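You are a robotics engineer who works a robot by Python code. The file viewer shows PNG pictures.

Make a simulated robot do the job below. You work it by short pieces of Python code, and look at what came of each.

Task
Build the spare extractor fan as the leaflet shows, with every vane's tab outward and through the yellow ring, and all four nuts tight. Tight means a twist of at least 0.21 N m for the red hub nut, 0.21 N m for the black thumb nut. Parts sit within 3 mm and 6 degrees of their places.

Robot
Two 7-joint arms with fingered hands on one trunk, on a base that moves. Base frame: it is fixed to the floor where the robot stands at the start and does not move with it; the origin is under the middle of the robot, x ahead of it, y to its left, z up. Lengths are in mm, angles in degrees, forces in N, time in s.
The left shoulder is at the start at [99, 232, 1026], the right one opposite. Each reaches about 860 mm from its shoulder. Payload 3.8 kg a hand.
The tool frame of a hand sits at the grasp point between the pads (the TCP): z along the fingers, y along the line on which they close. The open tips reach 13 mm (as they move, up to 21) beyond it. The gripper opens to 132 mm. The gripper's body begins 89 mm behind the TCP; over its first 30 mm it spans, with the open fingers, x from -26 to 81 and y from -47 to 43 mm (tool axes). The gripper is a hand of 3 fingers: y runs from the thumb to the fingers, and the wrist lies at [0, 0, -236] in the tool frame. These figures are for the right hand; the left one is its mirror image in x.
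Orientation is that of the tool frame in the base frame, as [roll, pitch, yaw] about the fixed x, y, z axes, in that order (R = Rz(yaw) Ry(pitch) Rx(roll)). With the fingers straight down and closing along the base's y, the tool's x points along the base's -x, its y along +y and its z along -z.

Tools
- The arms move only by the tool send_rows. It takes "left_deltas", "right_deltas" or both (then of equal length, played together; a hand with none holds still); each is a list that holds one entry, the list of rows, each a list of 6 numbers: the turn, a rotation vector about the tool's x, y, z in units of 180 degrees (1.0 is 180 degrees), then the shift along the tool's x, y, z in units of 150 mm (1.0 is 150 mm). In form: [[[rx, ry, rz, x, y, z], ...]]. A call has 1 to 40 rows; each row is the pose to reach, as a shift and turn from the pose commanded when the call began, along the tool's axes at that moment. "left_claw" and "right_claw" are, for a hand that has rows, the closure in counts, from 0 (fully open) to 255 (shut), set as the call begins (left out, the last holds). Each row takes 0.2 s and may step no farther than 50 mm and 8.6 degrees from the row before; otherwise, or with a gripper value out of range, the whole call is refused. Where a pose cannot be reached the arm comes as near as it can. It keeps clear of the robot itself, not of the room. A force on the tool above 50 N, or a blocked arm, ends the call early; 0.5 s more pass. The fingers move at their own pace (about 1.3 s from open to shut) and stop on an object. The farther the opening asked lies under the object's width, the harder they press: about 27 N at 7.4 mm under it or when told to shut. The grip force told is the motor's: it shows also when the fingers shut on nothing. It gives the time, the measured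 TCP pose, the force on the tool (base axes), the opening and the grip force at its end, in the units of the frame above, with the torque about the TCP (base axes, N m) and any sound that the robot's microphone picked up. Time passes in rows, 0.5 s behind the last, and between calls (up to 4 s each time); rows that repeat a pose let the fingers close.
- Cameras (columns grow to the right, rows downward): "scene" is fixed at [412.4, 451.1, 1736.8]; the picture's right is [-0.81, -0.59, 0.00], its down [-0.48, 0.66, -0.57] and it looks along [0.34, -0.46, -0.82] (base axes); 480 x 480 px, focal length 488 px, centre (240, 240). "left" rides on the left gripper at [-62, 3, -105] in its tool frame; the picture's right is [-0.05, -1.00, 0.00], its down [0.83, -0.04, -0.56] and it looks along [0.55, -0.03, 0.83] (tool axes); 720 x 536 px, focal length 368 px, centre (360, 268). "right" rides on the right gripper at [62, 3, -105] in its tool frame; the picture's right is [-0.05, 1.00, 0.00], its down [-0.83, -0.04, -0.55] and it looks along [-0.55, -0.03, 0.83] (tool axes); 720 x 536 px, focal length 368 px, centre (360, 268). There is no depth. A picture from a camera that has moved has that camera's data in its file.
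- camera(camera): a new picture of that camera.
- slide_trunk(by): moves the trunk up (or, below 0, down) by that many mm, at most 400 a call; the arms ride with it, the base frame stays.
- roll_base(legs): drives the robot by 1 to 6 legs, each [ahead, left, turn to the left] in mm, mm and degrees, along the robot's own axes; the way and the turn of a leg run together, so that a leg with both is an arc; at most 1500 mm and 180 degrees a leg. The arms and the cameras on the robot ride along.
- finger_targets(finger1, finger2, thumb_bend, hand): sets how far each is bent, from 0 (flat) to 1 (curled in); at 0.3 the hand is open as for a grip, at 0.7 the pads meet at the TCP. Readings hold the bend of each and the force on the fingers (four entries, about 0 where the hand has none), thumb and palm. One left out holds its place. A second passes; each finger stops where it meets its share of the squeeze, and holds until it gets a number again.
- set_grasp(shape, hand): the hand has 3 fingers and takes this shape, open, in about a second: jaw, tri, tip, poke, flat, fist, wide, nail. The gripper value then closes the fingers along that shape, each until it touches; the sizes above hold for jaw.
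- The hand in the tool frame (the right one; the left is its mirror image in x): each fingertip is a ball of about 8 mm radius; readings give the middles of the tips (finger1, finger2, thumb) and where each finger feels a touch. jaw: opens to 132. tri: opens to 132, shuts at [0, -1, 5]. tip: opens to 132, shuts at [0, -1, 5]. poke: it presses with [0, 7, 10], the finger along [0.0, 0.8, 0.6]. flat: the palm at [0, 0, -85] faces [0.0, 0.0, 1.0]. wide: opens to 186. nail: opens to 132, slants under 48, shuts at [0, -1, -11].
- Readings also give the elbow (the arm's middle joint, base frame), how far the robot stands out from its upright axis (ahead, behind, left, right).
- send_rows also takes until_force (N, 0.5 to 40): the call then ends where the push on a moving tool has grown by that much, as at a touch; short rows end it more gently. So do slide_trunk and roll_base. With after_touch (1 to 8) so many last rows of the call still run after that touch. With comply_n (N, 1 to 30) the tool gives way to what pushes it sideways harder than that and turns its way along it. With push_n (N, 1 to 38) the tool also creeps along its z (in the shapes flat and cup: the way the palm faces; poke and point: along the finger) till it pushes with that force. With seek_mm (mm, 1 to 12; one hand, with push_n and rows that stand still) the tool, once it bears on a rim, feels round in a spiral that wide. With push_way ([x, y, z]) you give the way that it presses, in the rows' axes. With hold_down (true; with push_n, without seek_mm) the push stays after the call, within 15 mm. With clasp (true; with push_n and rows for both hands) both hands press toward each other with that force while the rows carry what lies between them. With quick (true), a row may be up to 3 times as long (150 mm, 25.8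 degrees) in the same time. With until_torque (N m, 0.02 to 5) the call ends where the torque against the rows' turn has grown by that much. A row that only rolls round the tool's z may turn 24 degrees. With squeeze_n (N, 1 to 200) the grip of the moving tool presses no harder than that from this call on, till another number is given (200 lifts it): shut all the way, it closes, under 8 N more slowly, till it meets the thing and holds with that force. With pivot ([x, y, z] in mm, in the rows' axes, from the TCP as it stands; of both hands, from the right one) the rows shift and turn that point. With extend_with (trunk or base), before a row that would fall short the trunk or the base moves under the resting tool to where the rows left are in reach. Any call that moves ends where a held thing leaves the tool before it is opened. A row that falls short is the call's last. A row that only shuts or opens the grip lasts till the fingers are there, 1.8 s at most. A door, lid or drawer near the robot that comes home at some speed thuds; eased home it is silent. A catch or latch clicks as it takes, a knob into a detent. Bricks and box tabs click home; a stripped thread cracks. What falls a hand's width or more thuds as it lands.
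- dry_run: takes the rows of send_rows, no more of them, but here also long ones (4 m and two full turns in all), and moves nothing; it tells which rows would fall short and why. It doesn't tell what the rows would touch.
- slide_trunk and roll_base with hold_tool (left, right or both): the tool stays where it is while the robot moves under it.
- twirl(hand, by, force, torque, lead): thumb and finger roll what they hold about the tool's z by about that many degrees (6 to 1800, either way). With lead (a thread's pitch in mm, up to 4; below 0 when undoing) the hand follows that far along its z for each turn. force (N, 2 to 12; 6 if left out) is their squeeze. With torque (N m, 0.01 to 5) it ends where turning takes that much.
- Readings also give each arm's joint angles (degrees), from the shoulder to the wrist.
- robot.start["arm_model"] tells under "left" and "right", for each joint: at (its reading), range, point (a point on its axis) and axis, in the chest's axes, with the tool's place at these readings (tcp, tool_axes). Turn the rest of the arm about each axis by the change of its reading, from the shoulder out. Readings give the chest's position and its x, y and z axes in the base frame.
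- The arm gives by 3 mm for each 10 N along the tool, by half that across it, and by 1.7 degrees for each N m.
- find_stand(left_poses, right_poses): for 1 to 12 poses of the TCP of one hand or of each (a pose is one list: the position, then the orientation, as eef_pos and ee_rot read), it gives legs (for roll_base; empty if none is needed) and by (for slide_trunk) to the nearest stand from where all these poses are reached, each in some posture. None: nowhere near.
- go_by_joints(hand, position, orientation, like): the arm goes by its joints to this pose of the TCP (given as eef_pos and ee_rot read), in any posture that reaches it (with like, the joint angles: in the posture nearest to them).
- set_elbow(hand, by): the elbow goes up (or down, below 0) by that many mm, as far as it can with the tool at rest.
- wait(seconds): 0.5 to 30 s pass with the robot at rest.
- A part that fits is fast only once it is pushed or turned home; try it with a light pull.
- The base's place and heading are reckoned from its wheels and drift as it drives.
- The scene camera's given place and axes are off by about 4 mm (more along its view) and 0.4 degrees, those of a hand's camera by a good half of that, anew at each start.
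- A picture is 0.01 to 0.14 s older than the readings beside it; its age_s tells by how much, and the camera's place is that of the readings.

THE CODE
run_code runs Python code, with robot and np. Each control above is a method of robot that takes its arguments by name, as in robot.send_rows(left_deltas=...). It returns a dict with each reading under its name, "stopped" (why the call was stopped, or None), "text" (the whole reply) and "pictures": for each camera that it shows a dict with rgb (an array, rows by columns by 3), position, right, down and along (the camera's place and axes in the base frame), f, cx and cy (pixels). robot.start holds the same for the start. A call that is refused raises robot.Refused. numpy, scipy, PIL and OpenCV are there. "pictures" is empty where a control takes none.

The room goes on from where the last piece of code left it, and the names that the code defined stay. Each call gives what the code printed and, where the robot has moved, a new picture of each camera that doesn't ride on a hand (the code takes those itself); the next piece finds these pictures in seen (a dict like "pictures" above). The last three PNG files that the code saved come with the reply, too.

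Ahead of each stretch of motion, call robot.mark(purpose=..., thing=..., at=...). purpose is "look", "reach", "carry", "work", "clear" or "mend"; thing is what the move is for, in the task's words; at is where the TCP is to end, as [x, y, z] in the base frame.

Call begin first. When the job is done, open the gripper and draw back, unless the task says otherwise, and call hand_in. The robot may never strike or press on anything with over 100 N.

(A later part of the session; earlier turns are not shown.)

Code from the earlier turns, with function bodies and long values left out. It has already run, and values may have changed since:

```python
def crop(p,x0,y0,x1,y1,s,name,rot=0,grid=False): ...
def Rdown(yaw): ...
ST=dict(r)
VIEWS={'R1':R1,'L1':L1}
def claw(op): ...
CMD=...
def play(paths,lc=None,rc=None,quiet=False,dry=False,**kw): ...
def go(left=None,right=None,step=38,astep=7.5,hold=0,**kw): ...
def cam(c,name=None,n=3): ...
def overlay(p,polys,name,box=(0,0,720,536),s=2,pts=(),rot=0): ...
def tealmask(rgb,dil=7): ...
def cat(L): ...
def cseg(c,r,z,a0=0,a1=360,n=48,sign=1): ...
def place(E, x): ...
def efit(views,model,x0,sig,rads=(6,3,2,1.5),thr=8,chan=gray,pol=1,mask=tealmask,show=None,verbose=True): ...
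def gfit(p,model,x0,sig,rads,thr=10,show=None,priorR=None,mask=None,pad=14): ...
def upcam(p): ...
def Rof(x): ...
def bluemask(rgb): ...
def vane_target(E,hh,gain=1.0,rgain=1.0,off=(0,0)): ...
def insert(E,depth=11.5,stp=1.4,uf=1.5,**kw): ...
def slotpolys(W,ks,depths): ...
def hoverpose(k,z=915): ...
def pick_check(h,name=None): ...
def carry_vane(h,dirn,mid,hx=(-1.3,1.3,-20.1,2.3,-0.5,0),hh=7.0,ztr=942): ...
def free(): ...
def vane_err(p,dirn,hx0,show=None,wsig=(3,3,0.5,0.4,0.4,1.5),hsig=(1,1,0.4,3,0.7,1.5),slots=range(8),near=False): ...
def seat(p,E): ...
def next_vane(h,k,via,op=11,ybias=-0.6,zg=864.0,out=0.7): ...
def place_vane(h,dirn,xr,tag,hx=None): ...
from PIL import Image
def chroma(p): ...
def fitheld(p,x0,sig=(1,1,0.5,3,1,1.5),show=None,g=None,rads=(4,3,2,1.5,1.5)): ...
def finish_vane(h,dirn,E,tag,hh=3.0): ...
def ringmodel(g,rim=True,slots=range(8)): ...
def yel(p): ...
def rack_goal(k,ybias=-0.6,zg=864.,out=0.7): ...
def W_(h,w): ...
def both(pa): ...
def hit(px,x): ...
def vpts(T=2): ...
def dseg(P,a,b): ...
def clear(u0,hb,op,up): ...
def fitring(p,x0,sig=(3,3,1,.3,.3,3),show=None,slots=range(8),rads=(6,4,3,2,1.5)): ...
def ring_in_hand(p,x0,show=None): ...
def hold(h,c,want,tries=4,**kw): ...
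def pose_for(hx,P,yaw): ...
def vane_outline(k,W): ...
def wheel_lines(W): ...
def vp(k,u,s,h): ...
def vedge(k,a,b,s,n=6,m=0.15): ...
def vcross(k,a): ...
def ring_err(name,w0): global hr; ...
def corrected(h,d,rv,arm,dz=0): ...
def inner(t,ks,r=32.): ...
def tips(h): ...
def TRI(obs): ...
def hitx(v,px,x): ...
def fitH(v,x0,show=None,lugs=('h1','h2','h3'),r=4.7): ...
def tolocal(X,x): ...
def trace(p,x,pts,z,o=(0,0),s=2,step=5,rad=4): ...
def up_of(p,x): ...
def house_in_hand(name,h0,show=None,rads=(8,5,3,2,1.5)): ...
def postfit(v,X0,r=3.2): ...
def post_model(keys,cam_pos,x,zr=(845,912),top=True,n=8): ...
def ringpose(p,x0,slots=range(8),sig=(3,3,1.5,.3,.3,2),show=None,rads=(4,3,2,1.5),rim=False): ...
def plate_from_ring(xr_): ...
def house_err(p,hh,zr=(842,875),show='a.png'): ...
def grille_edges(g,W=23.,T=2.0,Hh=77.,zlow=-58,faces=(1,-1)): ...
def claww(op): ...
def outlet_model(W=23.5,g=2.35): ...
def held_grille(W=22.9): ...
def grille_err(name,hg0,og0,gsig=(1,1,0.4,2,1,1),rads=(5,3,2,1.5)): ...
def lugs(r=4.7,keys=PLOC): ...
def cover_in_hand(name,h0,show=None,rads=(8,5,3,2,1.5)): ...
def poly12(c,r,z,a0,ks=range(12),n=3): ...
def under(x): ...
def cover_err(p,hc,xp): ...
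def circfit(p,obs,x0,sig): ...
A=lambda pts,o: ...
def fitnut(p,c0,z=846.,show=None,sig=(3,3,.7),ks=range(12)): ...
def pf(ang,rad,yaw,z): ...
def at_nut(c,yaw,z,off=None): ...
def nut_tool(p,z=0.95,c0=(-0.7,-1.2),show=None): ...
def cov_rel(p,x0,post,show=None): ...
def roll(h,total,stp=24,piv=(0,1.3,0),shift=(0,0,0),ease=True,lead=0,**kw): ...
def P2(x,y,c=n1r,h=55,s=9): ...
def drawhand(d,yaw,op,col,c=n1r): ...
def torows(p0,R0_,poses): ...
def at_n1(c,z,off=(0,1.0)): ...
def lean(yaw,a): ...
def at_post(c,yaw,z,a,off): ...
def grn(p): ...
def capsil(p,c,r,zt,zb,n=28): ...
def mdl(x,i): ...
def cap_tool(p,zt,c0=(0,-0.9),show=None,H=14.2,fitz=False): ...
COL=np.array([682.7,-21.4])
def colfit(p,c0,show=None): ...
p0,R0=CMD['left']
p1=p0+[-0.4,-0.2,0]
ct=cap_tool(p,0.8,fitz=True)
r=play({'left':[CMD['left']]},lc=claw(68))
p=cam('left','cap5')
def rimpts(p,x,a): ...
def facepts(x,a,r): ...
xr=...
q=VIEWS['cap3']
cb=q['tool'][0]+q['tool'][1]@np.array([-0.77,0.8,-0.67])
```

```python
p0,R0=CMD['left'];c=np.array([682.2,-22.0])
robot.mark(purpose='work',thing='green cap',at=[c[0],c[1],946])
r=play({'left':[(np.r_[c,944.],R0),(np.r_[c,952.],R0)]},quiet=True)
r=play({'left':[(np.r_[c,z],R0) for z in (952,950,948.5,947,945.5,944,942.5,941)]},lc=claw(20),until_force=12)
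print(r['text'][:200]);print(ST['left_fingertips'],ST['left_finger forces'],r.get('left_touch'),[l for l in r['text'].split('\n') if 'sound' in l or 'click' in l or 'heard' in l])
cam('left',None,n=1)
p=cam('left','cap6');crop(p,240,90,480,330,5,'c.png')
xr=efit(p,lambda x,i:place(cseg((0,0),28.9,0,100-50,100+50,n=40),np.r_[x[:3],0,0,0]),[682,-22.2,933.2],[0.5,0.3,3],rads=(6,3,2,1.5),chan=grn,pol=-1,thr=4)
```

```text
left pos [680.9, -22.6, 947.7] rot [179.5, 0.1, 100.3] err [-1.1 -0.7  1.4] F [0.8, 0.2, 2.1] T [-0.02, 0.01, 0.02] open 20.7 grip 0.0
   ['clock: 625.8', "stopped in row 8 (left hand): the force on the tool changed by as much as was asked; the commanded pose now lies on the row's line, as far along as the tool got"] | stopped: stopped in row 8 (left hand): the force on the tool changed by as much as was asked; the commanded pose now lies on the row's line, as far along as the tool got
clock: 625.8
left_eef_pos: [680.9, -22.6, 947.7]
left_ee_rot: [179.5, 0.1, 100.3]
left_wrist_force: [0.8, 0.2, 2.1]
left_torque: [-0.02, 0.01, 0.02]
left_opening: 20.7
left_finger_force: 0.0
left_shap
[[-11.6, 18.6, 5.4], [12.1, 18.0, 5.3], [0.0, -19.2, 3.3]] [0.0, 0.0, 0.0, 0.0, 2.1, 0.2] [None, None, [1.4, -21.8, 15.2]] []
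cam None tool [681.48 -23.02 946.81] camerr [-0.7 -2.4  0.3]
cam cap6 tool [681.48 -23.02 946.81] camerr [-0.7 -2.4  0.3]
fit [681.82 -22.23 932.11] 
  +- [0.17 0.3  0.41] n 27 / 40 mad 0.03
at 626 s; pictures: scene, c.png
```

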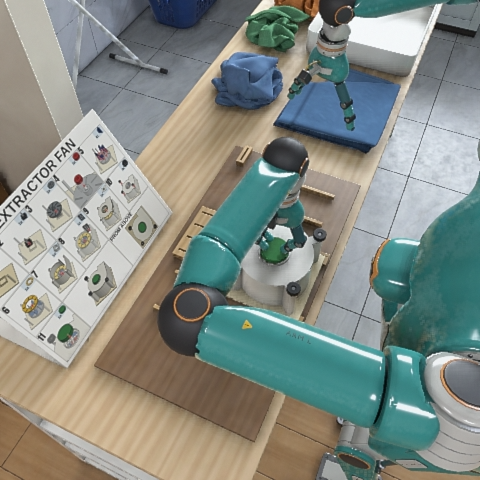

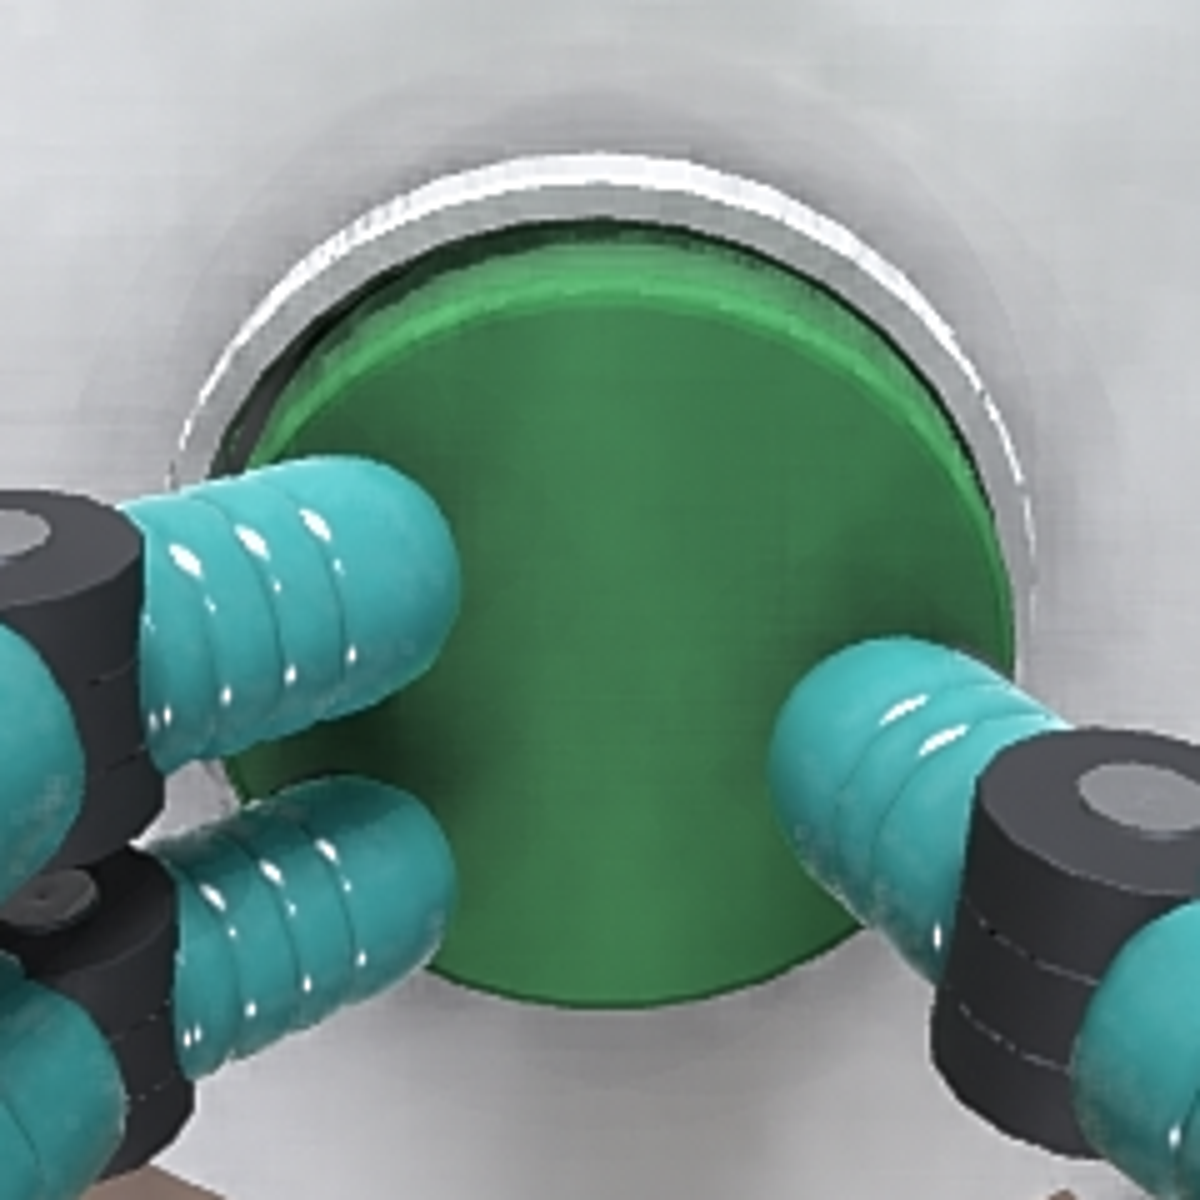

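```python
p0,R0=CMD['left']
w=[(p0+[0,0,40],R0),(np.array([700,90,1020.]),Rdown(108)),(np.array([740,290,1020.]),Rdown(125))]
x=go(left=w,dry=True)
robot.mark(purpose='clear',thing='green cap',at=[740,290,1020])
r=go(left=w,lc=0)
print(ST['left_joint angles'],ST['left_opening'],ST['right_opening'])
s=cam('scene','Send');crop(s,190,170,350,350,7,'a.png')
im=Image.new('RGB',(1440,720));im.paste(Image.fromarray(robot.start['pictures']['scene']['rgb']).resize((720,720),Image.BICUBIC),(0,0));im.paste(Image.fromarray(s['rgb']).resize((720,720),Image.BICUBIC),(720,0));im.save('b.png')
```

```text
12 every row is in reach
left pos [739.2, 289.8, 1020.7] rot [-179.7, 0.1, 125.0] err [-0.8 -0.2  0.7] F [0.1, -0.7, -0.6] T [-0.02, -0.02, 0.01] open 131.8 grip 0.2
   ['clock: 628.7'] | stopped: None
[93.4, 72.9, -61.9, 98.1, -81.3, 97.8, -107.2] 131.8 136.7
at 629 s; pictures: scene, a.png, b.png
```

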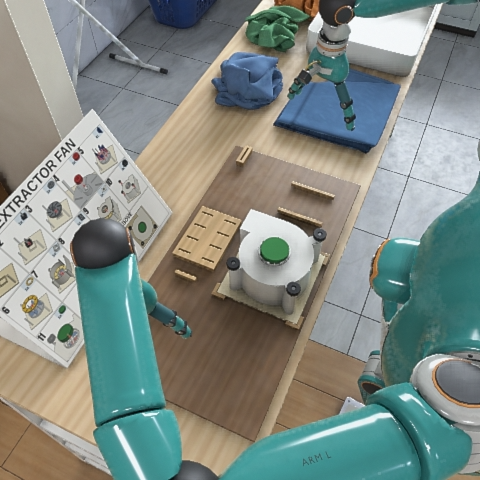

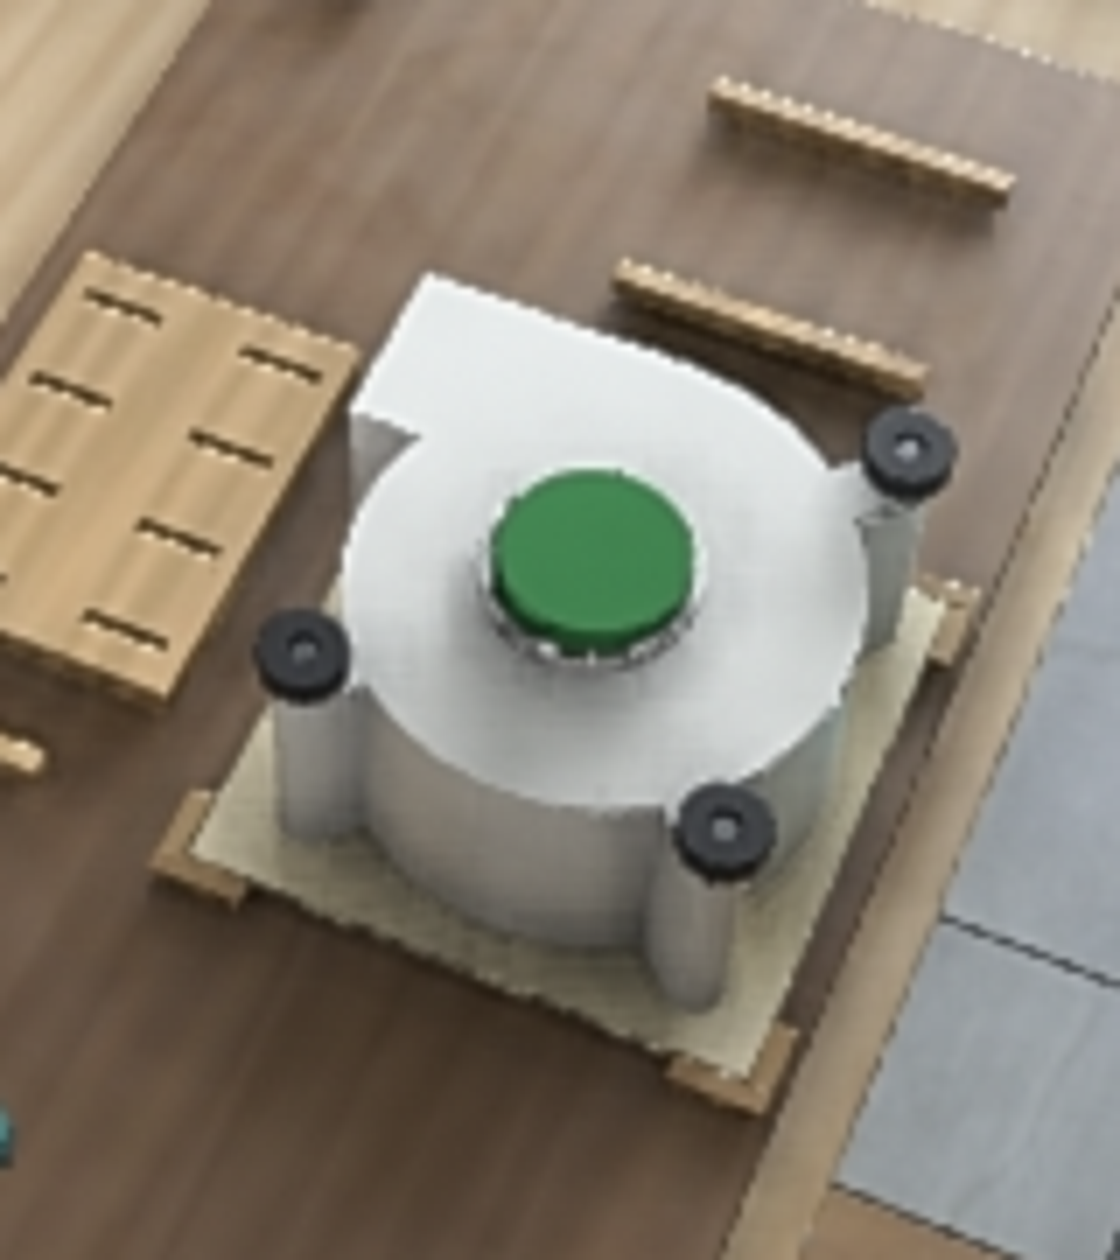

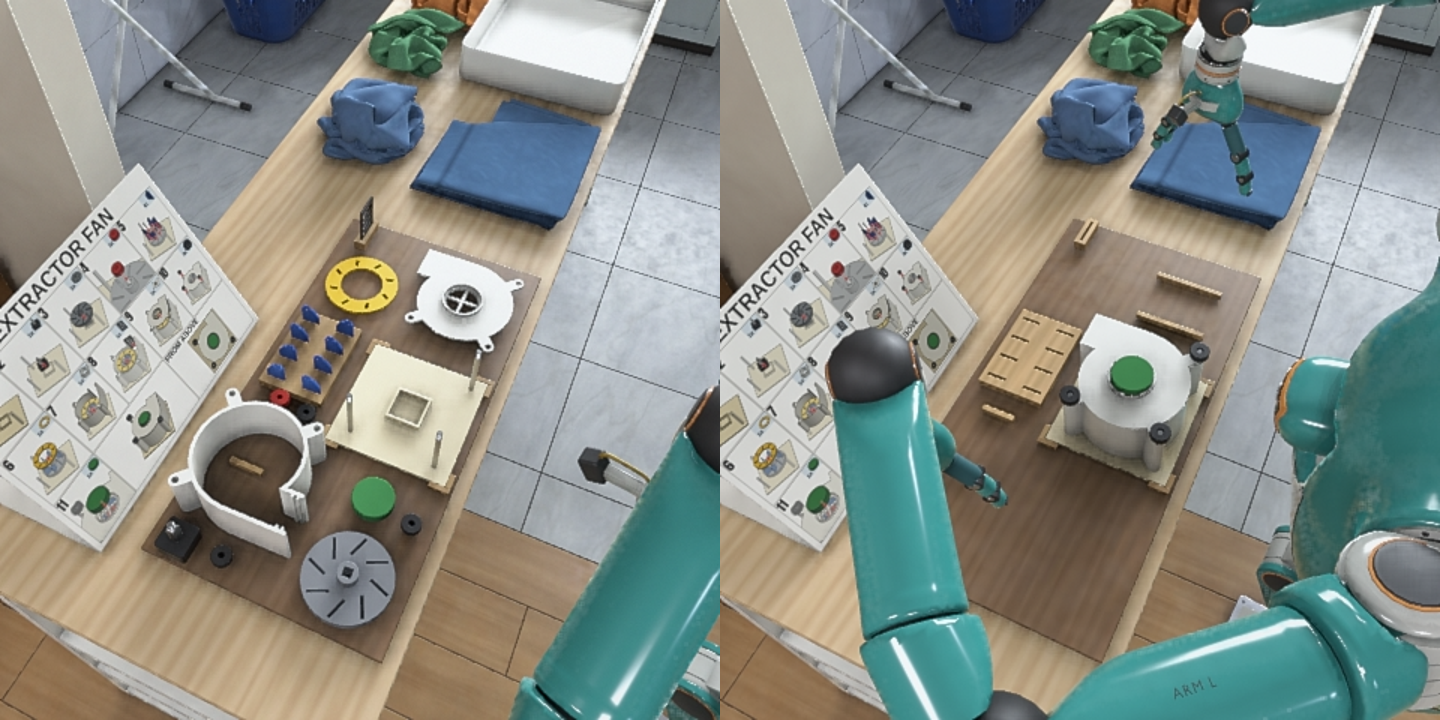

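Request:
hand_in()

```text
Handed in.
```

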